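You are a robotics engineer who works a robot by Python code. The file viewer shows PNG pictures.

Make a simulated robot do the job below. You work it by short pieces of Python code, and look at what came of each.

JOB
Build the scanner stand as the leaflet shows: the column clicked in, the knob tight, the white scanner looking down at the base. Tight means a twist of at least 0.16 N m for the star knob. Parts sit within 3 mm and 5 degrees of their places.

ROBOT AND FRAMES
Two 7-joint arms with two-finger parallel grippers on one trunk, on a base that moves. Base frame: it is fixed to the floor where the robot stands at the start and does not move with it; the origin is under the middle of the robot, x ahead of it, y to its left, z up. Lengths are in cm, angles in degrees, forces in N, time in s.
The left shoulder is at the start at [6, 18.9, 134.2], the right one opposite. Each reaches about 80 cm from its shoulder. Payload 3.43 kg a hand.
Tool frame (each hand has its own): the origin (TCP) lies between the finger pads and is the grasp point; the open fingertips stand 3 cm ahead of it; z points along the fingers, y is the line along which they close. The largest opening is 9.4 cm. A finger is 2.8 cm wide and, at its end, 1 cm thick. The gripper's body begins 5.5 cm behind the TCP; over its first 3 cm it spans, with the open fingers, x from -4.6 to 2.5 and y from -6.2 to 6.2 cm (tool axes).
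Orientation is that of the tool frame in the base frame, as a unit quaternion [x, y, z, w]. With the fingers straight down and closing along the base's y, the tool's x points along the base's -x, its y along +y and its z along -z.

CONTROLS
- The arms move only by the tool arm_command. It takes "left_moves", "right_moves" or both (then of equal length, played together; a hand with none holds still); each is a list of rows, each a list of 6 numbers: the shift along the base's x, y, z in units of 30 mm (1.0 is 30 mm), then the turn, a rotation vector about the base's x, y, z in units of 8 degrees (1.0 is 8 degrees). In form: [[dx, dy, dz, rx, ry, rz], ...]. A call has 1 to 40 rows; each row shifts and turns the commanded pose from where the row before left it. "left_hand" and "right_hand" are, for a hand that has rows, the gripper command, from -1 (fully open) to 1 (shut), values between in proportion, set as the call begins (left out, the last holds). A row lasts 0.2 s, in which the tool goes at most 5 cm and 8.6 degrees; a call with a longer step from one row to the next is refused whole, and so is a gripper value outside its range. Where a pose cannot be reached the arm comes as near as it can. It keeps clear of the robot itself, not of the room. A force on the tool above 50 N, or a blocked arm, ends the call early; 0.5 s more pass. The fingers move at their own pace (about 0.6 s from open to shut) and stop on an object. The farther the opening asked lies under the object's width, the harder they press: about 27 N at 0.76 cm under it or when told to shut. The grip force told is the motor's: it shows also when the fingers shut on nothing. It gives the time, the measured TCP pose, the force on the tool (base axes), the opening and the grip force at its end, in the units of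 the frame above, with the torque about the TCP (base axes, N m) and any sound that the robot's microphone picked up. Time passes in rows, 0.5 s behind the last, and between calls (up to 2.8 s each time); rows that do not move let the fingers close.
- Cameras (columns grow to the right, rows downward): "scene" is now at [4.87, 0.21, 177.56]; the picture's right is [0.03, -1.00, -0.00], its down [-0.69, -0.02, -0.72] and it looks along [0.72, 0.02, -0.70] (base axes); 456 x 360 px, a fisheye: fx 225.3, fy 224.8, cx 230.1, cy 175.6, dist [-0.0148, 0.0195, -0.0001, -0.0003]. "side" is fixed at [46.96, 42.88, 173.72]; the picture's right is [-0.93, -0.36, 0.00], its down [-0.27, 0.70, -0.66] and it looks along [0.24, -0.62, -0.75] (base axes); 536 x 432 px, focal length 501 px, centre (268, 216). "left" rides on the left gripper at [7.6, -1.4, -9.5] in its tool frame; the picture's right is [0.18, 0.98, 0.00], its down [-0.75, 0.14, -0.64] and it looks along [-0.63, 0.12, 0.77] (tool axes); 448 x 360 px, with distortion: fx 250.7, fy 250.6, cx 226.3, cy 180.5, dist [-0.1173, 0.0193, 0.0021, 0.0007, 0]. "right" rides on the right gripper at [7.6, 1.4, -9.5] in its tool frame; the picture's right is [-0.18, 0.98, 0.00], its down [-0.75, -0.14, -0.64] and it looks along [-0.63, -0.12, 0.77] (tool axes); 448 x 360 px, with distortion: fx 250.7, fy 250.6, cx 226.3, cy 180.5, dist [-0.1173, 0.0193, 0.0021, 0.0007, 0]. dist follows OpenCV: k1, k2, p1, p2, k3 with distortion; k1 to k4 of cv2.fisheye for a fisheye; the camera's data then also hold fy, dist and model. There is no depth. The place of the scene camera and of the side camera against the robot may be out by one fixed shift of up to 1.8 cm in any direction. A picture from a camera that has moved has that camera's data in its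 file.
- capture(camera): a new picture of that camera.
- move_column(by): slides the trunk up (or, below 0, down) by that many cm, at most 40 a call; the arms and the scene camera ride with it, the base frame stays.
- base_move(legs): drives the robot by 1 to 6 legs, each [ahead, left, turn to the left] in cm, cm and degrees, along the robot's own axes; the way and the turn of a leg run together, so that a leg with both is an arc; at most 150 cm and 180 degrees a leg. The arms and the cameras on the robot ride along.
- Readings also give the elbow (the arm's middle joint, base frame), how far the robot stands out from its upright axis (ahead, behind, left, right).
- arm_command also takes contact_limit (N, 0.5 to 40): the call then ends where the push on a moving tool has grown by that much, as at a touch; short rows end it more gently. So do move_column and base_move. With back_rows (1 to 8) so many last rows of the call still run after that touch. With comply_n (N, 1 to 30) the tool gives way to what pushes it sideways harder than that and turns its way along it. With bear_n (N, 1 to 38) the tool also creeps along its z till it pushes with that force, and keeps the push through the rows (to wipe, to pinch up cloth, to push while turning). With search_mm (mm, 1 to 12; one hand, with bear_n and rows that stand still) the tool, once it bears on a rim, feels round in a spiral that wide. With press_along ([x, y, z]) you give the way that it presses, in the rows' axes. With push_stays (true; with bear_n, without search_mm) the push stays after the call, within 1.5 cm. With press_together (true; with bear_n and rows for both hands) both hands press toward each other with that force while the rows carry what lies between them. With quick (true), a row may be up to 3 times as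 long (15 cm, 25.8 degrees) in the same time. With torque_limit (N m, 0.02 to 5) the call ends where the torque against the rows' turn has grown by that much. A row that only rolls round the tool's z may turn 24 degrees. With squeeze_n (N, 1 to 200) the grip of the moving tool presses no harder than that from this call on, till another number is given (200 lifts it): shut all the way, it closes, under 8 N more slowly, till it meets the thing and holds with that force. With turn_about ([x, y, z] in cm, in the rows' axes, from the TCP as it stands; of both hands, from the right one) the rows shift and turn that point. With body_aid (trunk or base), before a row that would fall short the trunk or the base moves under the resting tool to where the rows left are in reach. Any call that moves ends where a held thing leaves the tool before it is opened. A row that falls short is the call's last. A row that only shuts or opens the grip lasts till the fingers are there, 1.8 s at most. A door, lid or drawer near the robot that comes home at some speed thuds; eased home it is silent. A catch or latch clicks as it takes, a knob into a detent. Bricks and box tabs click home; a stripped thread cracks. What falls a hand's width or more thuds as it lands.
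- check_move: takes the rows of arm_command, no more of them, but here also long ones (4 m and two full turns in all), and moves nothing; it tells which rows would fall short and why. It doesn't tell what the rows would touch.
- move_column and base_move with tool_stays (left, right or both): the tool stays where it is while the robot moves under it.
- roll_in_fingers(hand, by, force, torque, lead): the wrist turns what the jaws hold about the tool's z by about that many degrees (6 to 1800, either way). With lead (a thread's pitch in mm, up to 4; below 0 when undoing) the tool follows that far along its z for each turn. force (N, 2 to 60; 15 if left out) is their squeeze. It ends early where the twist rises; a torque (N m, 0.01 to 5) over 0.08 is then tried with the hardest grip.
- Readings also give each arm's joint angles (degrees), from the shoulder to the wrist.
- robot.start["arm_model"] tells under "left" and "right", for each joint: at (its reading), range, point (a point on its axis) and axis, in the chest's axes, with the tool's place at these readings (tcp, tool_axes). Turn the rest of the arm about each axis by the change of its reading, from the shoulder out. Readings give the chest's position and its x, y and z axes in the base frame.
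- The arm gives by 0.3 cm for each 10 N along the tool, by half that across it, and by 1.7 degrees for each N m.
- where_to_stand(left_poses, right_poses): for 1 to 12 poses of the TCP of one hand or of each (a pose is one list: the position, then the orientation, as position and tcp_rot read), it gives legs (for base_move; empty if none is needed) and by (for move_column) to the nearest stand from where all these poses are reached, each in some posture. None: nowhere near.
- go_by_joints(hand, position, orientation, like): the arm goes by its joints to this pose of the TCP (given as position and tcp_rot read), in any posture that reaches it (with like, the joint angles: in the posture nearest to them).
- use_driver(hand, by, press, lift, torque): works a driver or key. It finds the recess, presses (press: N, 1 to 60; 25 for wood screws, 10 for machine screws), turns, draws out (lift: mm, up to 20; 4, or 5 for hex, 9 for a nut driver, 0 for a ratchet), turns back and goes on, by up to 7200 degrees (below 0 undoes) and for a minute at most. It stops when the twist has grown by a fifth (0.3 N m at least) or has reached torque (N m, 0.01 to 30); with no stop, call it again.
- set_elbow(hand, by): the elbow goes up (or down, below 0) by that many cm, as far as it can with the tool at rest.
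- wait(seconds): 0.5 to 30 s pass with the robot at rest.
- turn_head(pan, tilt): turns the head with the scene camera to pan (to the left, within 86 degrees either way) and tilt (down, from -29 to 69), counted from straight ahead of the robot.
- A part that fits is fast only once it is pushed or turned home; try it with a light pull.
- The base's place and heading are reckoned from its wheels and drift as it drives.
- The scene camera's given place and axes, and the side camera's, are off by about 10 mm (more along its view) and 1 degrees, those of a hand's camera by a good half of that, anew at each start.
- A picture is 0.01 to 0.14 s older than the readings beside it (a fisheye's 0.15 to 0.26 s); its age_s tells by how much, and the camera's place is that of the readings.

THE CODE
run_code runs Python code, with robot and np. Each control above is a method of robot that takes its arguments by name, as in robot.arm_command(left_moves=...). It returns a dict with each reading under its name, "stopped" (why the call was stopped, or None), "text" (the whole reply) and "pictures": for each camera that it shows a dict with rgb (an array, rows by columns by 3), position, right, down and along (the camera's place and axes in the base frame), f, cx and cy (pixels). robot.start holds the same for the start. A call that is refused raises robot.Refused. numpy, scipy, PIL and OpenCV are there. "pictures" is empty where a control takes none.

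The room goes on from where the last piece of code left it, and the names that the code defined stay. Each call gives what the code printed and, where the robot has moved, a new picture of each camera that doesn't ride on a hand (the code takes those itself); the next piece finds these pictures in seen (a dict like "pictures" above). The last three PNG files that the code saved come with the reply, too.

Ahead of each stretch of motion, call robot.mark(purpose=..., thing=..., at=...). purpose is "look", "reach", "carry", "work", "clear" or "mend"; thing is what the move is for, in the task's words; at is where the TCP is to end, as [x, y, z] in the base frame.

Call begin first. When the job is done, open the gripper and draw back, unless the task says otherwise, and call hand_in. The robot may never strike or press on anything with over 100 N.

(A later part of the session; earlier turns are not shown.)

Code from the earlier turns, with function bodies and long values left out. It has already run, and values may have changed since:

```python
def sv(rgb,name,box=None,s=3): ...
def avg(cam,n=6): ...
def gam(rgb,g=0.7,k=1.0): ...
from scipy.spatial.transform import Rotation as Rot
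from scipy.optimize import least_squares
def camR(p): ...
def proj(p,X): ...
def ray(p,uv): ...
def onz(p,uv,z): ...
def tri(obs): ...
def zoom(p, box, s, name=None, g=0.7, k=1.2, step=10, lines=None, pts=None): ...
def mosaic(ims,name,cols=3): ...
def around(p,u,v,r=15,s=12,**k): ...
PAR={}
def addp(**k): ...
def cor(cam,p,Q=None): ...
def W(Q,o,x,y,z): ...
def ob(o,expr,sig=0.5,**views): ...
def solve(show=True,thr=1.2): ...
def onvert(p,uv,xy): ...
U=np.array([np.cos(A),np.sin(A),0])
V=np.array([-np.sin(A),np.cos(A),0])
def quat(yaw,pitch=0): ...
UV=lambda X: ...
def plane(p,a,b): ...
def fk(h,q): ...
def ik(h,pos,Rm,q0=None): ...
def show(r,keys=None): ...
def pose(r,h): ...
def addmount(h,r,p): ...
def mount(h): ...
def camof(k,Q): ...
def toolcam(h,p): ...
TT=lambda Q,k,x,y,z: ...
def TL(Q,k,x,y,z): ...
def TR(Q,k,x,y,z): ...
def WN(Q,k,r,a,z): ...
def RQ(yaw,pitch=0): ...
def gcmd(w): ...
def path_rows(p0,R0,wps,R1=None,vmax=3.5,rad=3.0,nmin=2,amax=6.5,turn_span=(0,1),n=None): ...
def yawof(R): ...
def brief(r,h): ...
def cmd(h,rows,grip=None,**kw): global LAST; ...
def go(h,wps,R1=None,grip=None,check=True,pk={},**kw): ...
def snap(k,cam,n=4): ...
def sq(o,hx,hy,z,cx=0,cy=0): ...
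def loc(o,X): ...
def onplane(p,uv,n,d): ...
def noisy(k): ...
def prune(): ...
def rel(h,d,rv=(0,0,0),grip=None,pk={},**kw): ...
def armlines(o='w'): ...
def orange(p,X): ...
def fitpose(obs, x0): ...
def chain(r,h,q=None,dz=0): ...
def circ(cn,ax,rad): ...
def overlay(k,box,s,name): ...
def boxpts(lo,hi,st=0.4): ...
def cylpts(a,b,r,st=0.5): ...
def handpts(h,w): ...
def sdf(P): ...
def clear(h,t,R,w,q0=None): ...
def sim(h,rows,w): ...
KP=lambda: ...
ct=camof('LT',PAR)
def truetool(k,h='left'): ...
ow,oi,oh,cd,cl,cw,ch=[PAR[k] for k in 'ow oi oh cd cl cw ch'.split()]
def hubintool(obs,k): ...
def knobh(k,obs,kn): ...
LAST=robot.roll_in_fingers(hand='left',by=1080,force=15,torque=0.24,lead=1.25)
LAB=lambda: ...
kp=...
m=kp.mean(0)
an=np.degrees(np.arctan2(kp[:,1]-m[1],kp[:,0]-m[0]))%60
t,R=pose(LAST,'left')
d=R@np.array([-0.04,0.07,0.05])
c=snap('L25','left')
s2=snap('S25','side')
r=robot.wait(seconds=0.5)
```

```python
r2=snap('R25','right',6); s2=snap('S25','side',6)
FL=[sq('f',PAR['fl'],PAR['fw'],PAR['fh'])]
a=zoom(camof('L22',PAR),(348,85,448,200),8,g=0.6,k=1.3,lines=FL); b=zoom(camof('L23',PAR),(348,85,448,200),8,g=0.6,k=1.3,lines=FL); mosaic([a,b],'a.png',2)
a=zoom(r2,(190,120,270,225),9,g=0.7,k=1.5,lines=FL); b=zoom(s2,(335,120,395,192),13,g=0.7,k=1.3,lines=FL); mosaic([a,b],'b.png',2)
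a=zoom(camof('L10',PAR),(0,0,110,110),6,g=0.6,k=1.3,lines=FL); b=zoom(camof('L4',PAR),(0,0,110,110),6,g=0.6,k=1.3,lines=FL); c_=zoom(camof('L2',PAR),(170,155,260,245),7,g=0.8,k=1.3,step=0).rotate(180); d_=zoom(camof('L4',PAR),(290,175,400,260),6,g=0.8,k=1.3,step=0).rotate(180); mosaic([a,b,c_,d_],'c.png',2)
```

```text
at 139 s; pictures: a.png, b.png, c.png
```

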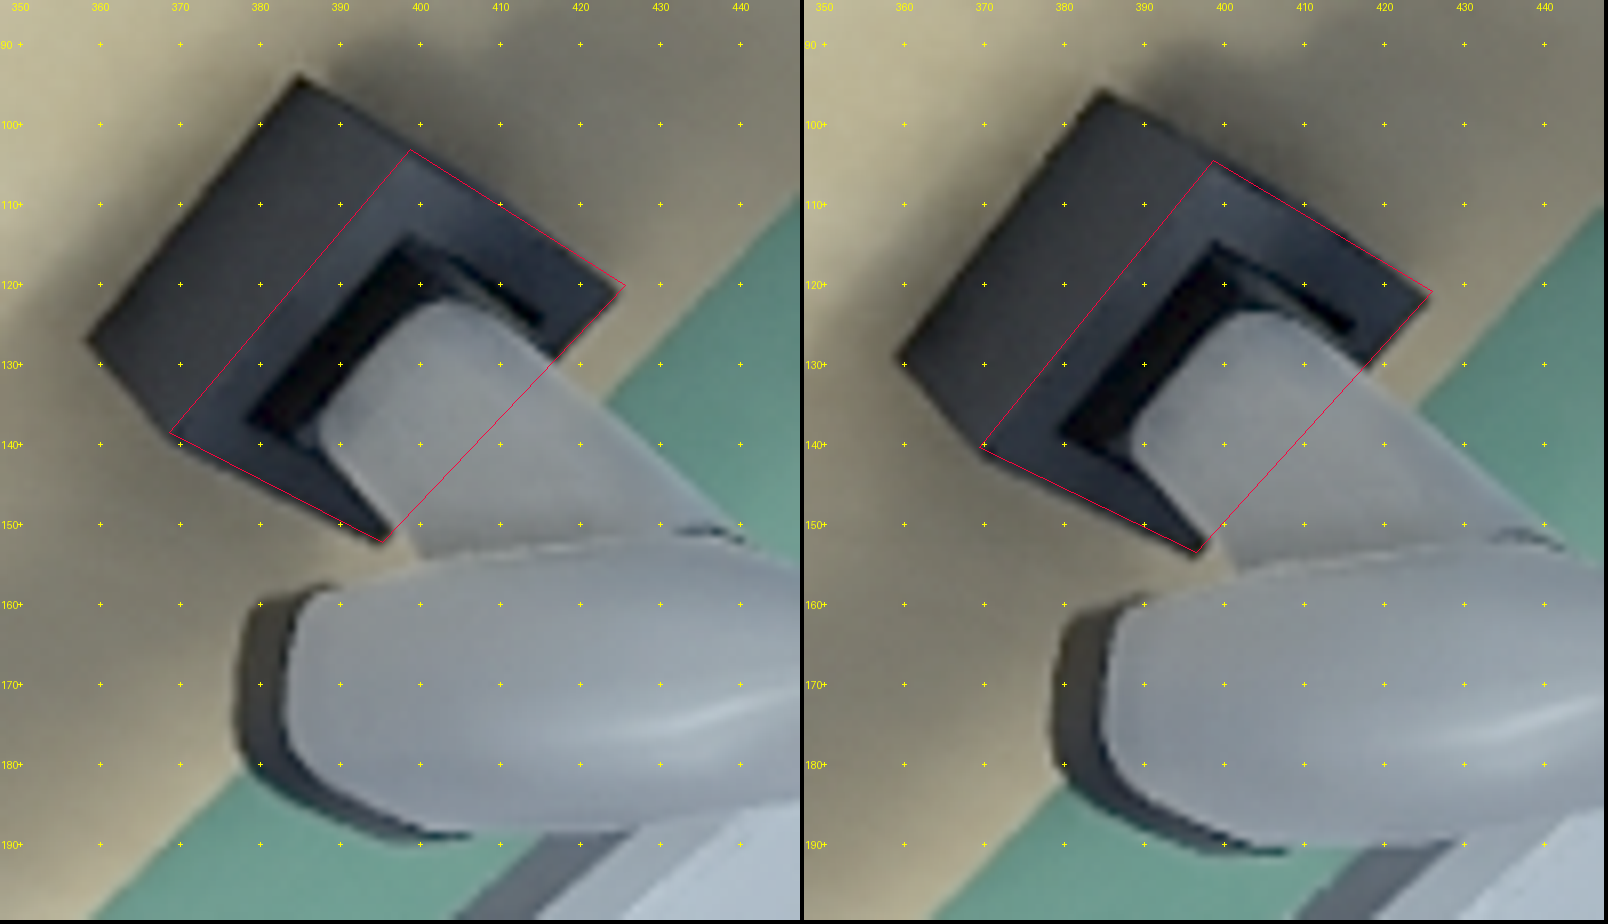

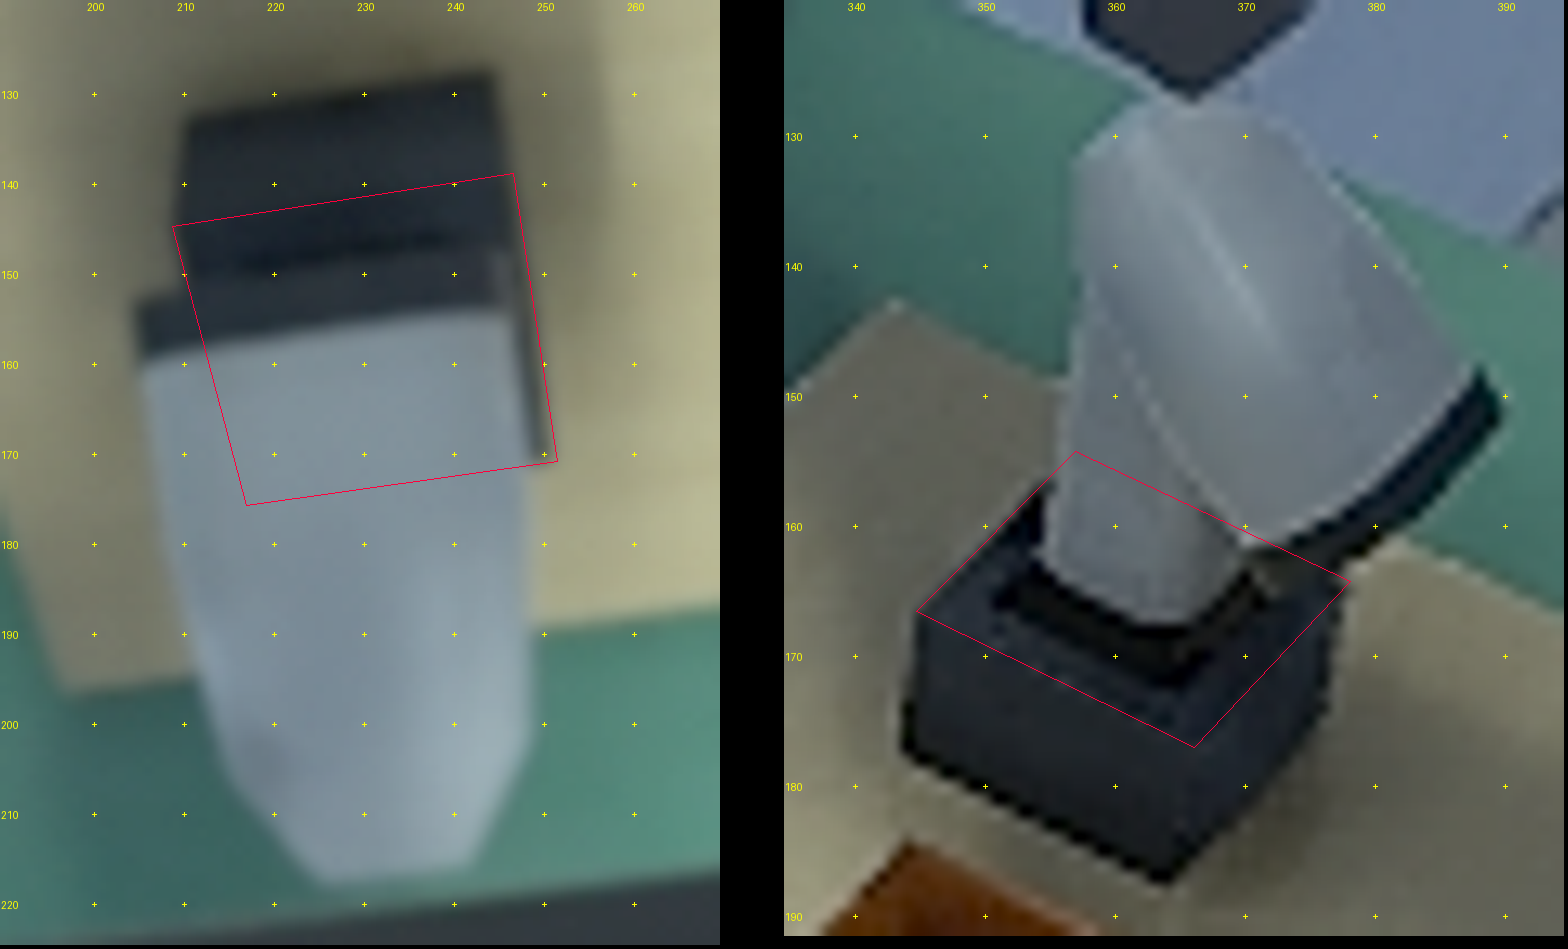

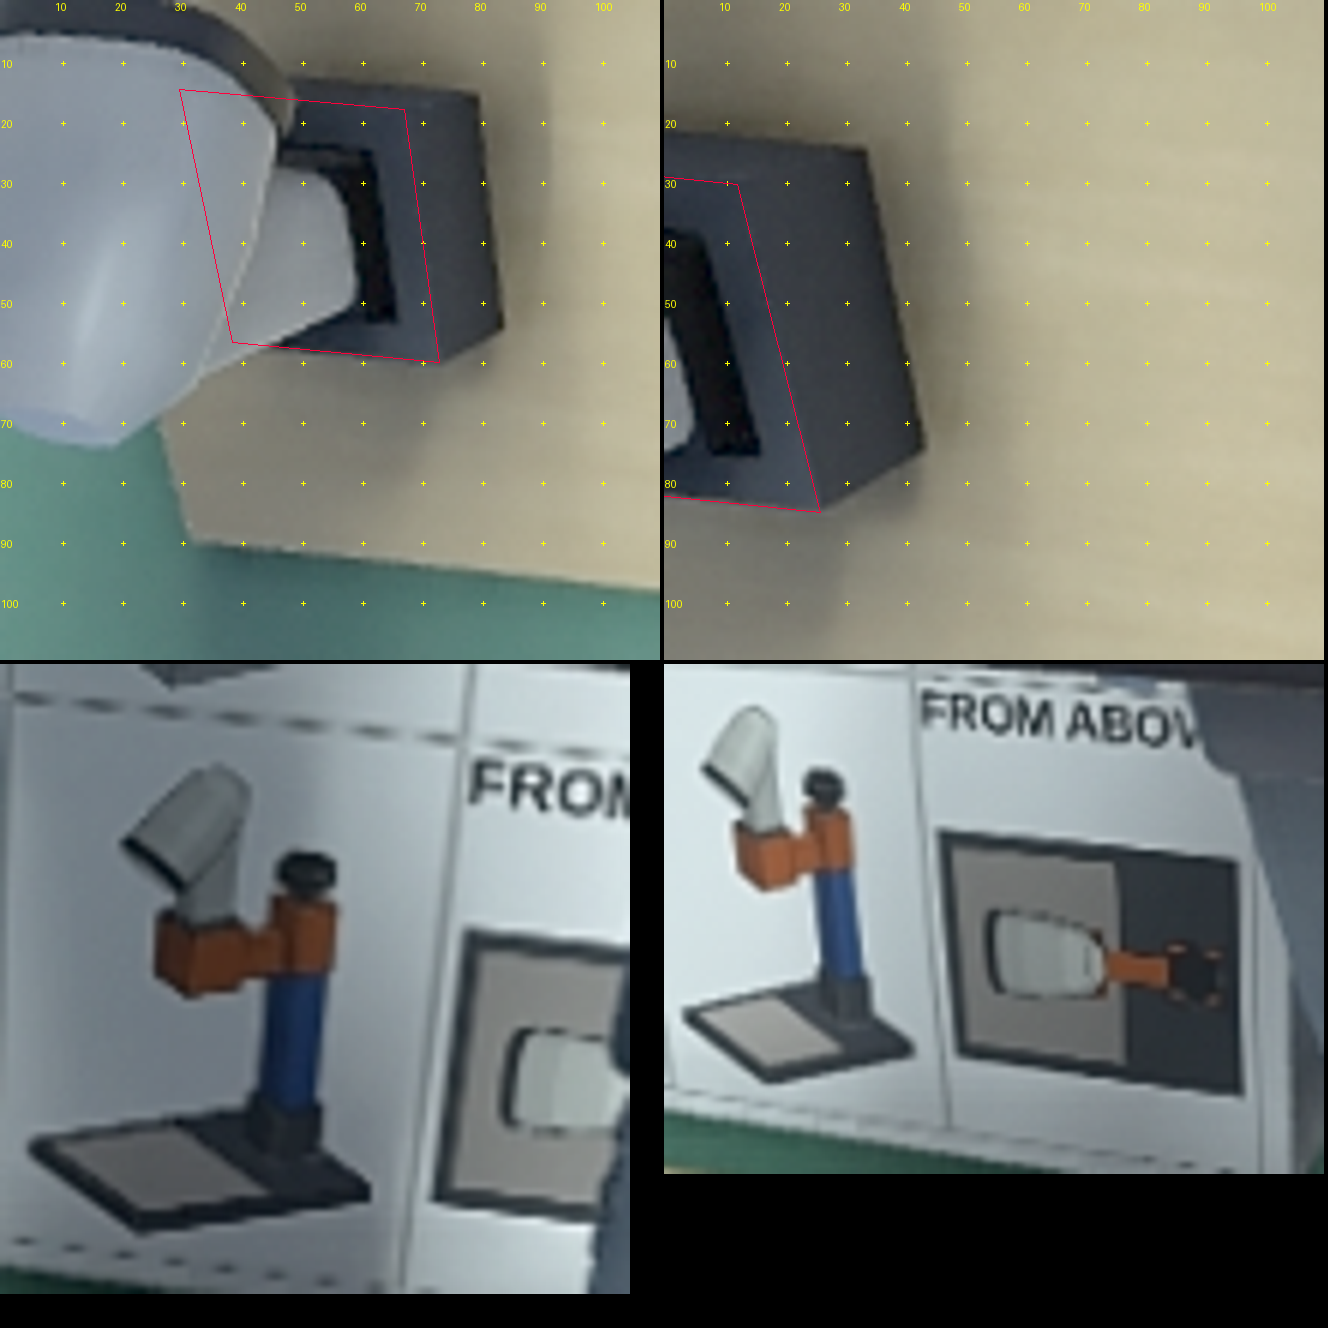

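```python
from scipy.spatial import ConvexHull
for k in ('L22','R25'): noisy(k)
ob('f','fl,fw,0',L22=(384.6,93.6),L10=(83.6,54),L4=(43.4,74.3)); ob('f','-fl,fw,0',L22=(357.8,126.8),L10=(79,15),L4=(33,24.2)); ob('f','-fl,fw,fh',L22=(368.7,139.5)); ob('f','-fl,-fw,fh',L22=(395.2,153)); ob('f','fl,-fw,fh',L22=(425,120.4)); ob('f','fl,fw,fh',L10=(73,60),L4=(25.8,84.5))
ob('f','-fl,-fw,0',R25=(209.9,132.4)); ob('f','-fl,fw,0',R25=(244.6,127)); ob('m','md,-mw,0',L10=(31,89.8))
prune(); solve(False); print({k:round(PAR[k],2) for k in 'fx fy fa fw fl fh z0 bx by vx vy va vz'.split()})
SIL={'S0':[(357.5,131.5),(361,128.3),(365,125.5),(372.5,128.5),(378,134.5),(382,139),(388,147),(390,151.5),(386,156.5),(380,161.5),(372.5,165),(369.5,162),(365,154.5),(361,146),(357.5,137)],
'R1':[(204,152.5),(204.7,160),(207.5,180),(211,194),(215,206),(225,218),(242,215.5),(248.8,201),(248,185),(246.3,155),(246,146.5),(225,148.5)],
'L22':[(379,160),(376.5,172),(378,181),(386,186.5),(397,190),(406,189.3),(427,187.5),(447,184.3),(388,157.3),(400,154.5),(415,153),(432,151.5),(447,155.5)],
'L10':[(30,0.5),(43,7),(48.5,16),(47,22),(43,38),(38,50),(33,62),(26,69),(19,73.7),(8,73.5),(0,71)]}
RIM={'S0':[(388,147.5),(384,152.5),(378,158),(371,161.7)],'R1':[(205.5,159.5),(225,155.7),(245,154)],'L22':[(386,159.5),(383,172),(384.5,180),(392,185.5),(402,188)],'L10':[(5,6),(20,5.3),(33,9),(42,15),(45.7,22)]}
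CS={k:camof(k,PAR) for k in SIL}
th=np.linspace(0,2*np.pi,73)[:-1]
def head(x):
    a0,z0,ph,dv,dy,n=x[:6]; ss=[0,x[6],x[7],x[8],x[9]]; ws=[x[10],x[10],x[11],x[12],x[13]]; hs=[x[14],x[14],x[15],x[16],x[17]]
    ph=np.radians(ph); ax=np.array([np.cos(ph),0,np.sin(ph)]); up=np.array([-np.sin(ph),0,np.cos(ph)]); out=[]
    rr=(np.abs(np.cos(th))**n+np.abs(np.sin(th))**n)**(-1/n)
    for s,w,h in zip(ss,ws,hs): out.append(np.array([a0,0,z0])+s*ax+np.outer(w*rr*np.cos(th),[0,1,0])+np.outer(h*rr*np.sin(th),up))
    return np.array(out)
def towf(L,x): 
    L=Rot.from_euler('z',x[4]+PAR['fa'],degrees=True).apply(L+[0,x[3],0]); return L+[PAR['fx'],PAR['fy'],PAR['z0']]
x0=np.array([-4.5,8.5,45,0,0,3.5,0.8,4,7,8.5,2.7,2.6,2.2,1.3,2.2,2.1,1.8,1.1]); sg=np.array([3,3,20,.15,1.5,1,.3,1,2,2]+[1]*8)
def f(x):
    Hh=head(x); r=[]
    for k in SIL:
        q=proj(CS[k],towf(Hh.reshape(-1,3),x)); eq=ConvexHull(q).equations
        r+=list((np.array(SIL[k])@eq[:,:2].T+eq[:,2]).max(1))
        q=proj(CS[k],towf(Hh[1],x)); eq=ConvexHull(q).equations
        r+=list((np.array(RIM[k])@eq[:,:2].T+eq[:,2]).max(1))
    return np.r_[np.array(r)/0.5,(x-x0)/sg]
s=least_squares(f,x0,loss='soft_l1'); xs=s.x; print(xs,np.sqrt(np.mean(s.fun**2))); Hh=head(xs)
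for S_ in Hh: print('centre',S_.mean(0),'halfw',S_[:,1].max().round(2),'u',S_[:,0].min().round(1),S_[:,0].max().round(1),'z',S_[:,2].min().round(1),S_[:,2].max().round(1))
HL=[list(towf(np.vstack([S_,S_[:1]]),xs)) for S_ in Hh]
mosaic([zoom(CS['L22'],(348,85,448,200),6,lines=HL),zoom(CS['R1'],(190,120,270,225),6,lines=HL),zoom(CS['S0'],(335,120,395,192),9,lines=HL),zoom(CS['L10'],(0,0,100,100),6,lines=HL)],'a.png',2)
for a,b,c_ in [((378,136.8),(61.3,24.3),(365,173)),((398.8,113.5),(65.7,53.3),(350,166))]: 
    X,e=tri([(CS['L22'],a),(CS['L10'],b),(CS['S0'],c_)]); print(loc('f',X),e)
```

```text
res L0 b p1,pw,tb [-1.4  1. ]
  res L1 k -kw,-kw,kh [-1.1 -1.3]
  res LT  -tx,-ty,tz [-0.2  2.5]
  res L2  nr,60,nh [0.9 1.8]
  res L10 o -oi,oi,oh [ 0.5 -1.3]
  res L17 b so,-so,tb [-0.5 -2.7]
  res L20 v -ow,-ow,vz+oh [0.3 1.2]
rms 0.642130598396128
{'fx': np.float64(60.04), 'fy': np.float64(-52.9), 'fa': np.float64(-16.47), 'fw': np.float64(2.98), 'fl': np.float64(3.17), 'fh': np.float64(3.92), 'z0': np.float64(81.03), 'bx': np.float64(65.84), 'by': np.float64(-26.45), 'vx': np.float64(65.85), 'vy': np.float64(-26.43), 'va': np.float64(-16.46), 'vz': np.float64(17.04)}
[-4.812  9.019 42.049 -0.009 -0.22   3.671  1.027  3.194  7.005  8.863  2.816  2.815  2.32   1.437  1.911  1.952  1.683  0.811] 0.8220866137792535
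centre [-4.812 -0.     9.019] halfw 2.82 u -6.1 -3.5 z 7.6 10.4
centre [-4.049 -0.     9.707] halfw 2.82 u -5.3 -2.8 z 8.3 11.1
centre [-2.44  -0.    11.158] halfw 2.81 u -3.7 -1.1 z 9.7 12.6
centre [ 0.39  -0.    13.711] halfw 2.32 u -0.7 1.5 z 12.5 15.0
centre [ 1.77  -0.    14.955] halfw 1.44 u 1.2 2.3 z 14.4 15.6
[-2.182  1.919  3.925] [[-0.1, -0.0], [-0.1, -0.0], [-0.0, -0.0]]
[2.162 1.979 4.022] [[-0.3, -0.4], [0.1, 0.1], [0.2, -0.2]]
at 139 s; pictures: a.png
```

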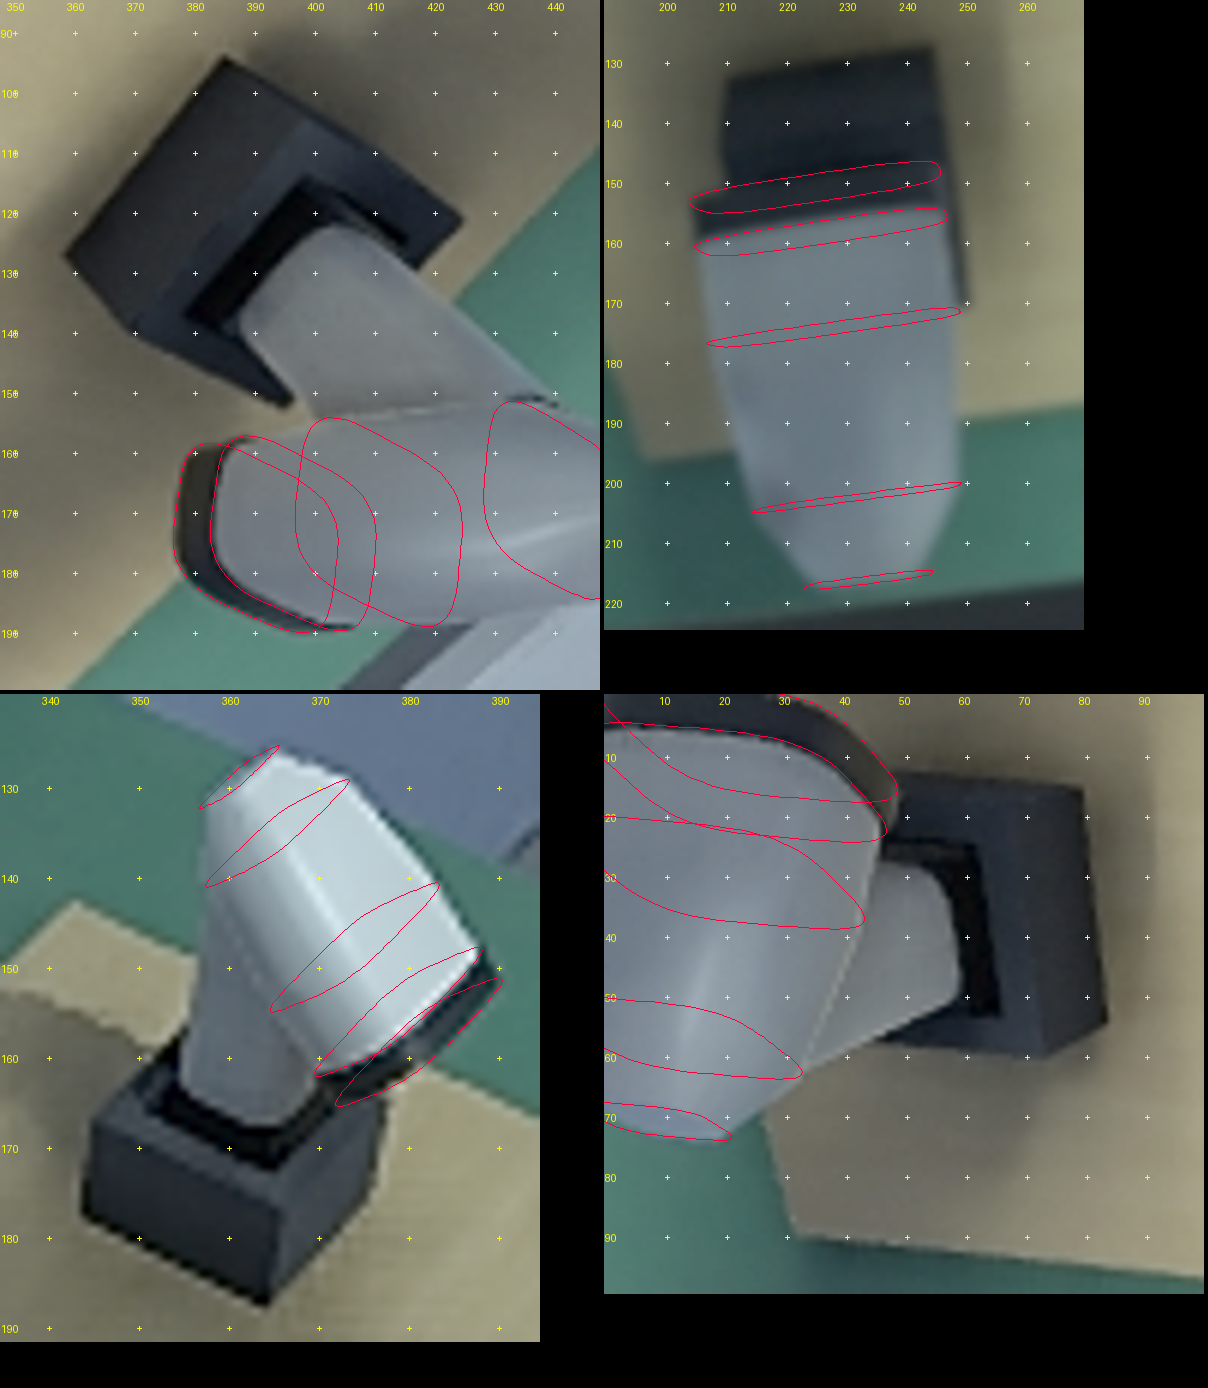

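```python
t,R=pose(LAST,'left'); TLh=W(PAR,'b',-9,24,31)
robot.mark(purpose='clear',thing='star knob',at=TLh.round(1).tolist())
rows=path_rows(t,Rot.identity(),[t+[0,0,5.5],TLh],Rot.from_rotvec([0,0,-23],degrees=True),vmax=3.8,rad=2.0,turn_span=(0.2,1))
print(robot.check_move(left_moves=rows)['text'])
cmd('left',[[0]*6],gcmd(6.0))
cmd('left',rows)
G=W(PAR,'f',-2.5,0,12.6); print(G)
robot.mark(purpose='reach',thing='white scanner',at=G.round(1).tolist())
t,R=pose(LAST,'right')
rel('right',[G+[0,0,10.5]-t,G+[0,0,6.5]-t],rv=[0,0,0.25],grip=gcmd(8.2),pk=dict(vmax=3.2,rad=3.5))
c=snap('R26','right',5); s2=snap('S26','side')
zoom(c,(130,20,330,230),5,'a.png',g=0.7,k=1.5,lines=HL+[sq('f',PAR['fl'],PAR['fw'],PAR['fh'])])
zoom(s2,(285,70,410,230),7,'b.png',g=0.6,k=1.3,lines=HL)
zoom(c,(0,0,448,260),3,'c.png',g=0.6,k=1.3,step=20,lines=LAB()+[sq('b',PAR['so'],PAR['so'],PAR['hs'])])
```

```text
every row is in reach
left t 140.0 pos [ 65.96 -26.43 106.69] yaw 6.19 zlean [0.31 0.59] F [0.1, -0.3, 0.4] M [-0.02, -0.03, 0.02] w 6.0 gf 0.0 stopped None
   > left_mean force: [0.03, 0.18, -0.25]
   > right_mean force: [0.13, 0.16, -0.19]
   > left joints allow a turn about the tool's z of: [220.0, -120.0]
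left t 142.5 pos [ 64.    -0.8  112.14] yaw -16.55 zlean [0.49 0.16] F [-0.4, 0.1, 0.2] M [-0.02, 0.03, 0.0] w 6.0 gf 0.0 stopped None
   > left joints allow a turn about the tool's z of: [160.0, -180.0]
[ 57.643 -52.194  93.632]
right t 145.1 pos [ 57.41 -52.1  100.17] yaw -16.80 zlean [-0.23  0.03] F [-0.4, 0.4, -0.2] M [0.03, 0.03, -0.02] w 8.2 gf 0.2 stopped None
   > right joints allow a turn about the tool's z of: [180.0, -160.0]
at 145 s; pictures: scene, side, a.png, b.png, c.png
```

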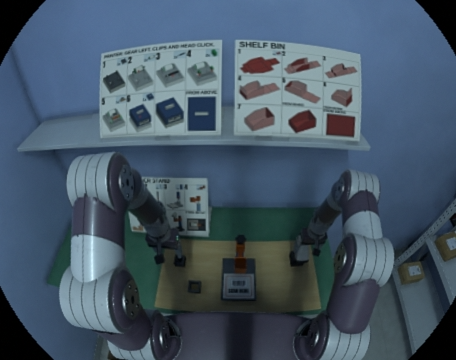

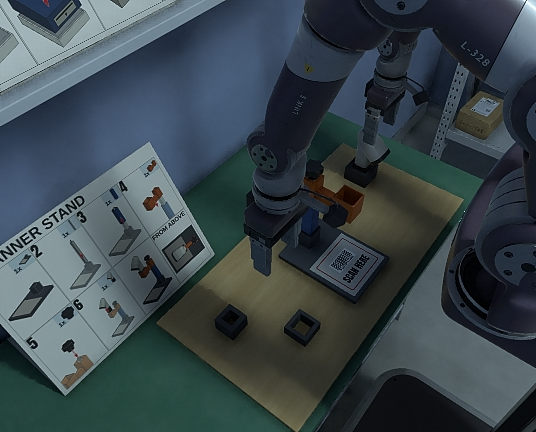

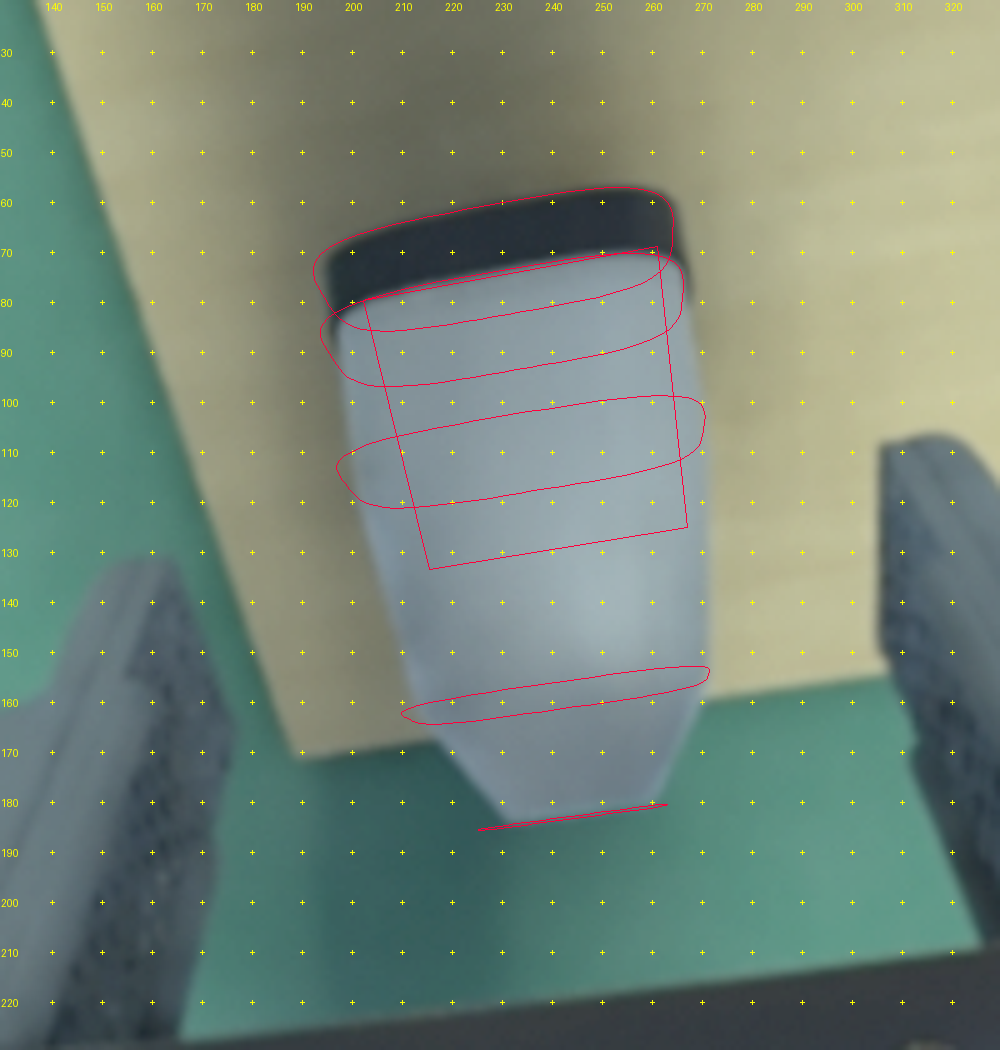

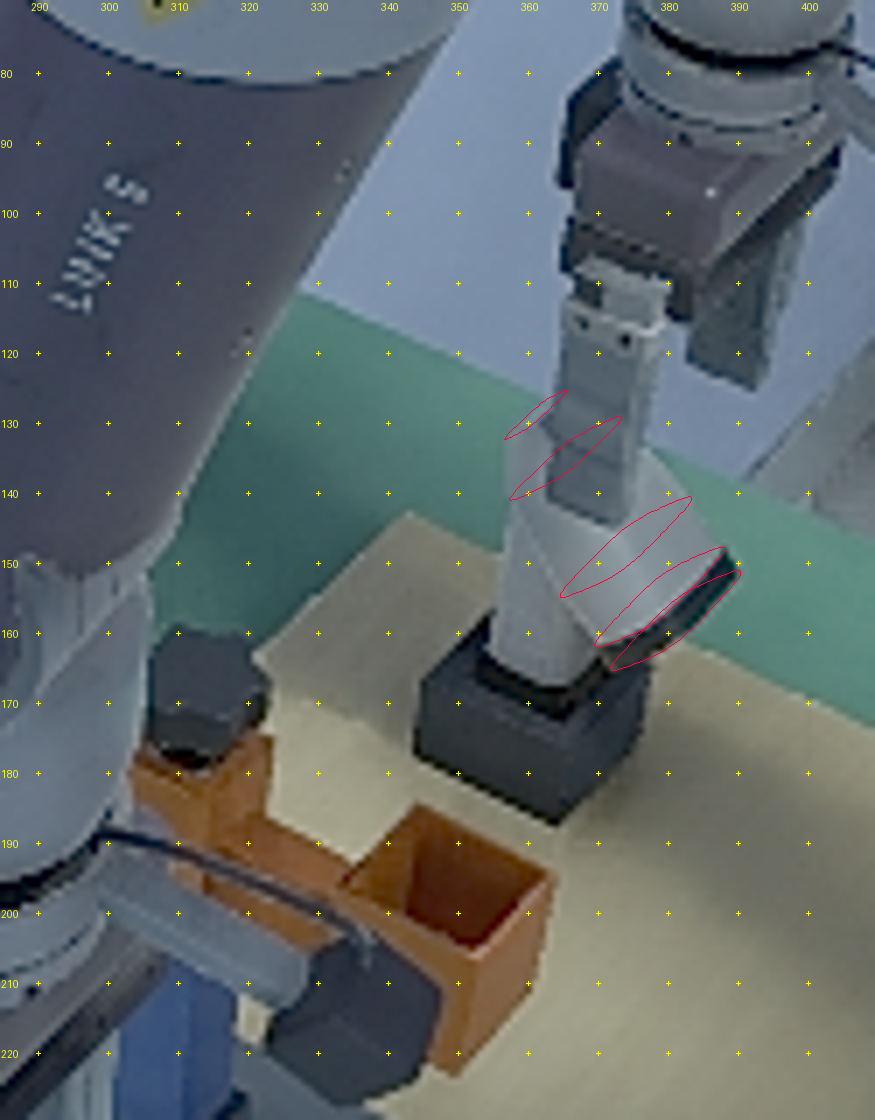

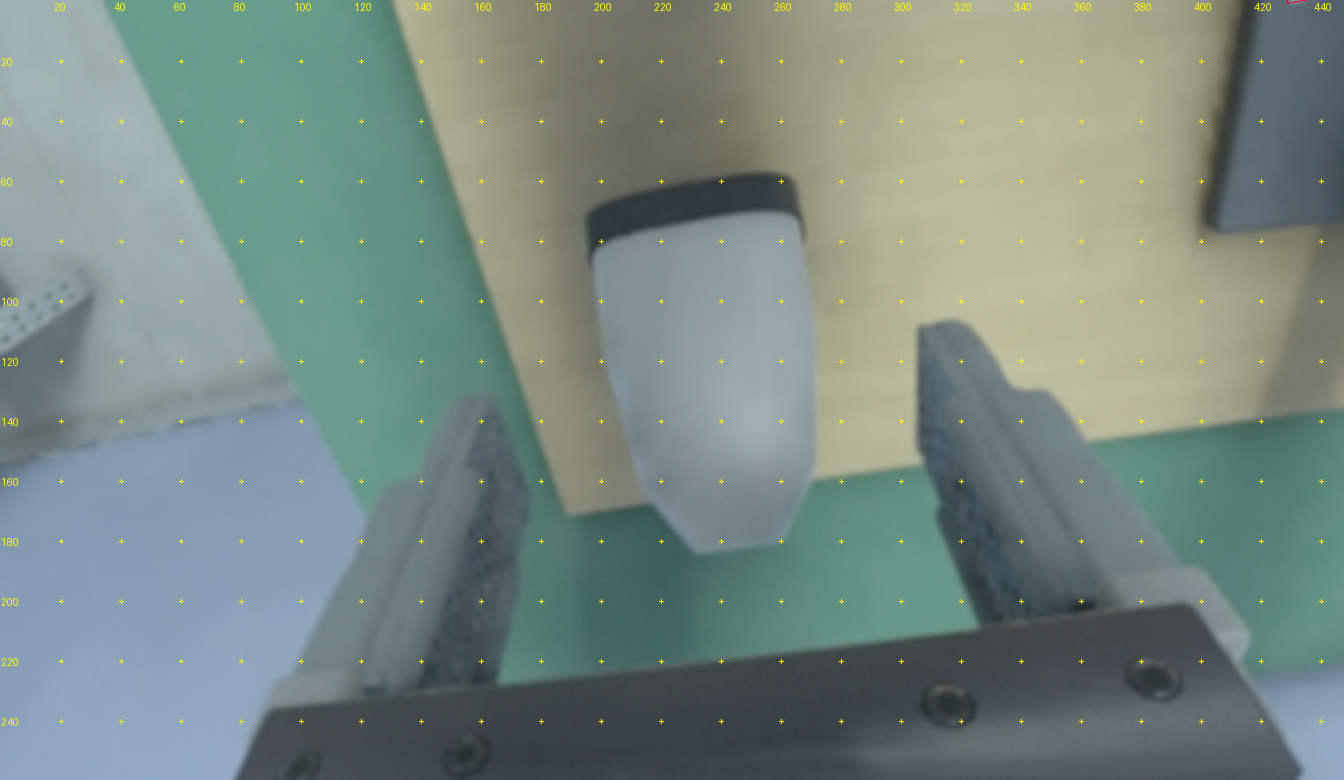

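```python
t,R=pose(LAST,'right')
rel('right',[G+0.05*V-0.05*U-t],rv=[0,0,0.15],pk=dict(vmax=2.0))
cmd('right',[[0]*6]*2,1.0); GR=LAST
c=snap('R27','right',5); s2=snap('S27','side')
zoom(c,(130,40,340,260),5,'a.png',g=0.7,k=1.5,lines=HL)
zoom(s2,(330,90,410,200),9,'b.png',g=0.6,k=1.3,lines=HL)
print(loc('f',pose(LAST,'right')[0]))
```

```text
right t 146.8 pos [ 57.66 -52.29  93.43] yaw -16.44 zlean [-0.21  0.15] F [0.6, 1.4, -0.7] M [-0.03, 0.03, -0.01] w 8.2 gf 0.1 stopped None
   > right joints allow a turn about the tool's z of: [180.0, -150.0]
right t 147.7 pos [ 57.63 -52.26  93.45] yaw -16.44 zlean [0.02 0.11] F [0.5, 0.8, 0.0] M [0.0, -0.06, 0.0] w 5.6 gf 26.5 stopped None
   > left_mean force: [-0.16, 0.14, 0.04]
   > right_mean force: [0.18, 0.2, 0.04]
   > right joints allow a turn about the tool's z of: [180.0, -150.0]
[-2.493 -0.067 12.418]
at 148 s; pictures: scene, side, a.png, b.png
```

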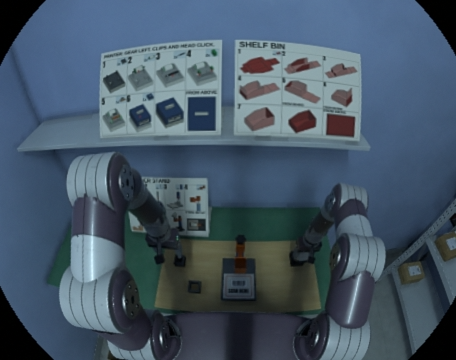

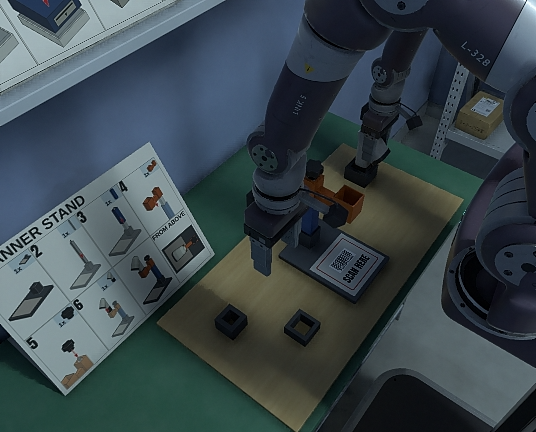

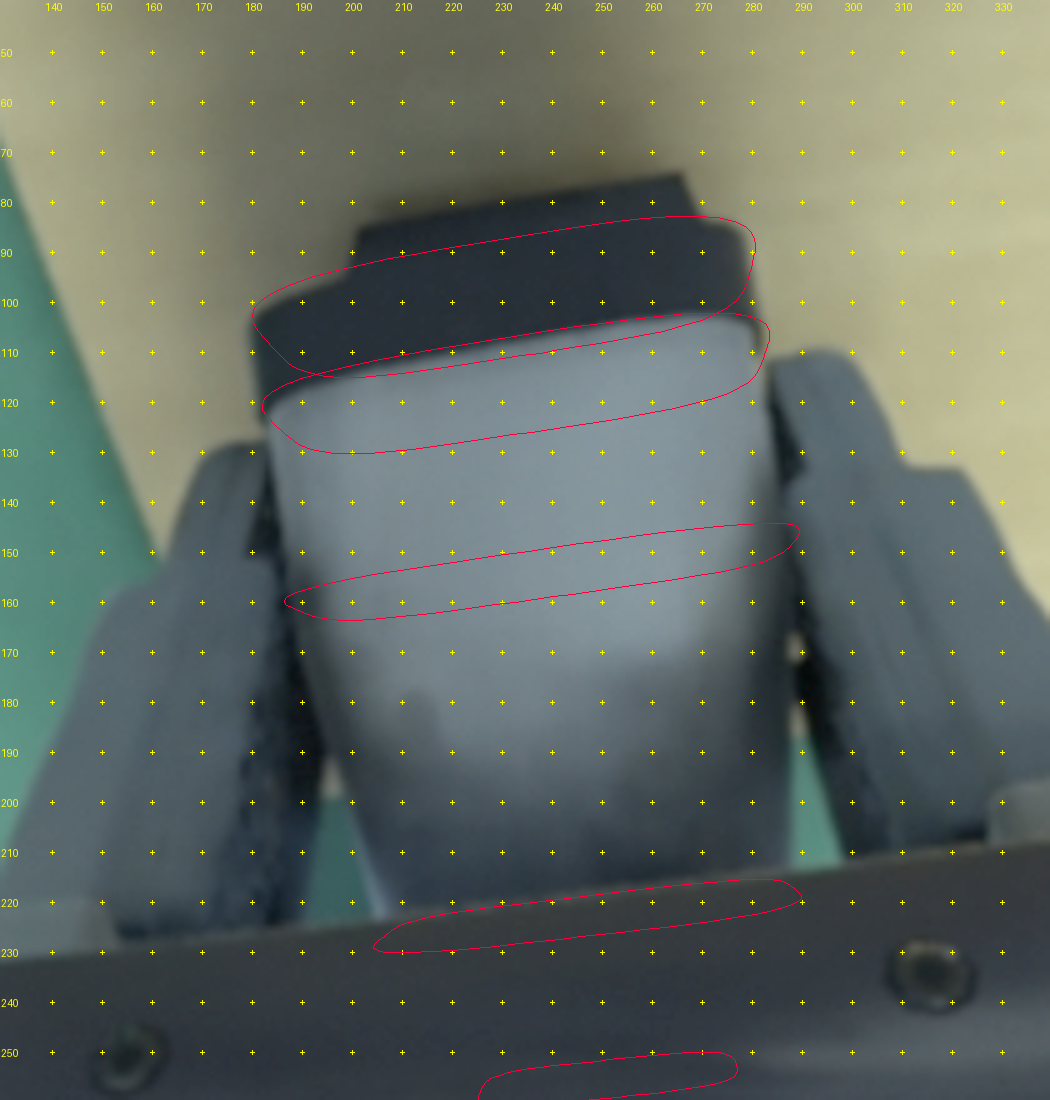

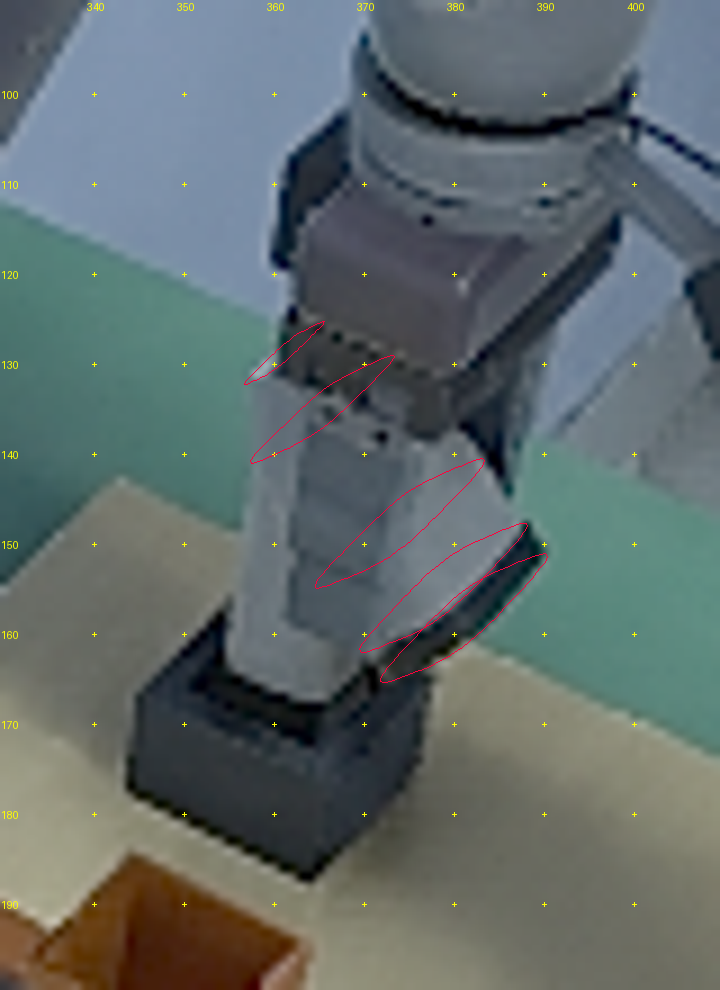

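```python
T=W(PAR,'v',-PAR['cd']-2.49,-0.03,PAR['vz']+PAR['ch']+0.8+12.42)
robot.mark(purpose='carry',thing='white scanner',at=(T-[0,0,5.3]).round(1).tolist())
t,R=pose(LAST,'right')
rows=path_rows(t,Rot.identity(),[t+[0,0,11],T-8*V+[0,0,1.8],T+[0,0,1.8],T],None,vmax=3.2,rad=[6,4,1.7])
print(robot.check_move(right_moves=rows+[[0,0,-1,0,0,0]]*2)['text'])
cmd('right',rows)
c=snap('R28','right',6); s2=snap('S28','side',6); c2=snap('C28','scene',6); l2=snap('L28','left')
def held(L):
    t0,R0=pose(GR,'right'); t,R=pose(LAST,'right'); return list((np.array(L)-t0)@R0@R.T+t)
CUP=[sq('v',PAR['cl'],PAR['cw'],PAR['vz']+PAR['ch'],-PAR['cd'])]
FT=[sq('f',1.87,1.66,0),sq('f',1.87,1.66,4.6)]
zoom(c,(130,0,340,230),5,'a.png',g=0.7,k=1.5,lines=[held(L) for L in HL[:2]+FT[:1]]+CUP)
zoom(s2,(325,110,405,230),10,'b.png',g=0.6,k=1.3,lines=[held(L) for L in HL[:2]+FT]+CUP)
zoom(s2,(325,165,375,230),16,'c.png',g=0.5,k=1.5,step=5)
print(loc('v',pose(LAST,'right')[0]))
```

```text
every row is in reach
right t 151.3 pos [ 55.43 -23.23 116.22] yaw -16.44 zlean [-0.02 -0.11] F [0.6, 0.1, -1.4] M [-0.02, 0.0, 0.06] w 5.24 gf 26.0 stopped None
   > right joints allow a turn about the tool's z of: [140.0, -200.0]
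[-10.9     0.112  35.188]
at 151 s; pictures: scene, side, a.png, b.png, c.png
```

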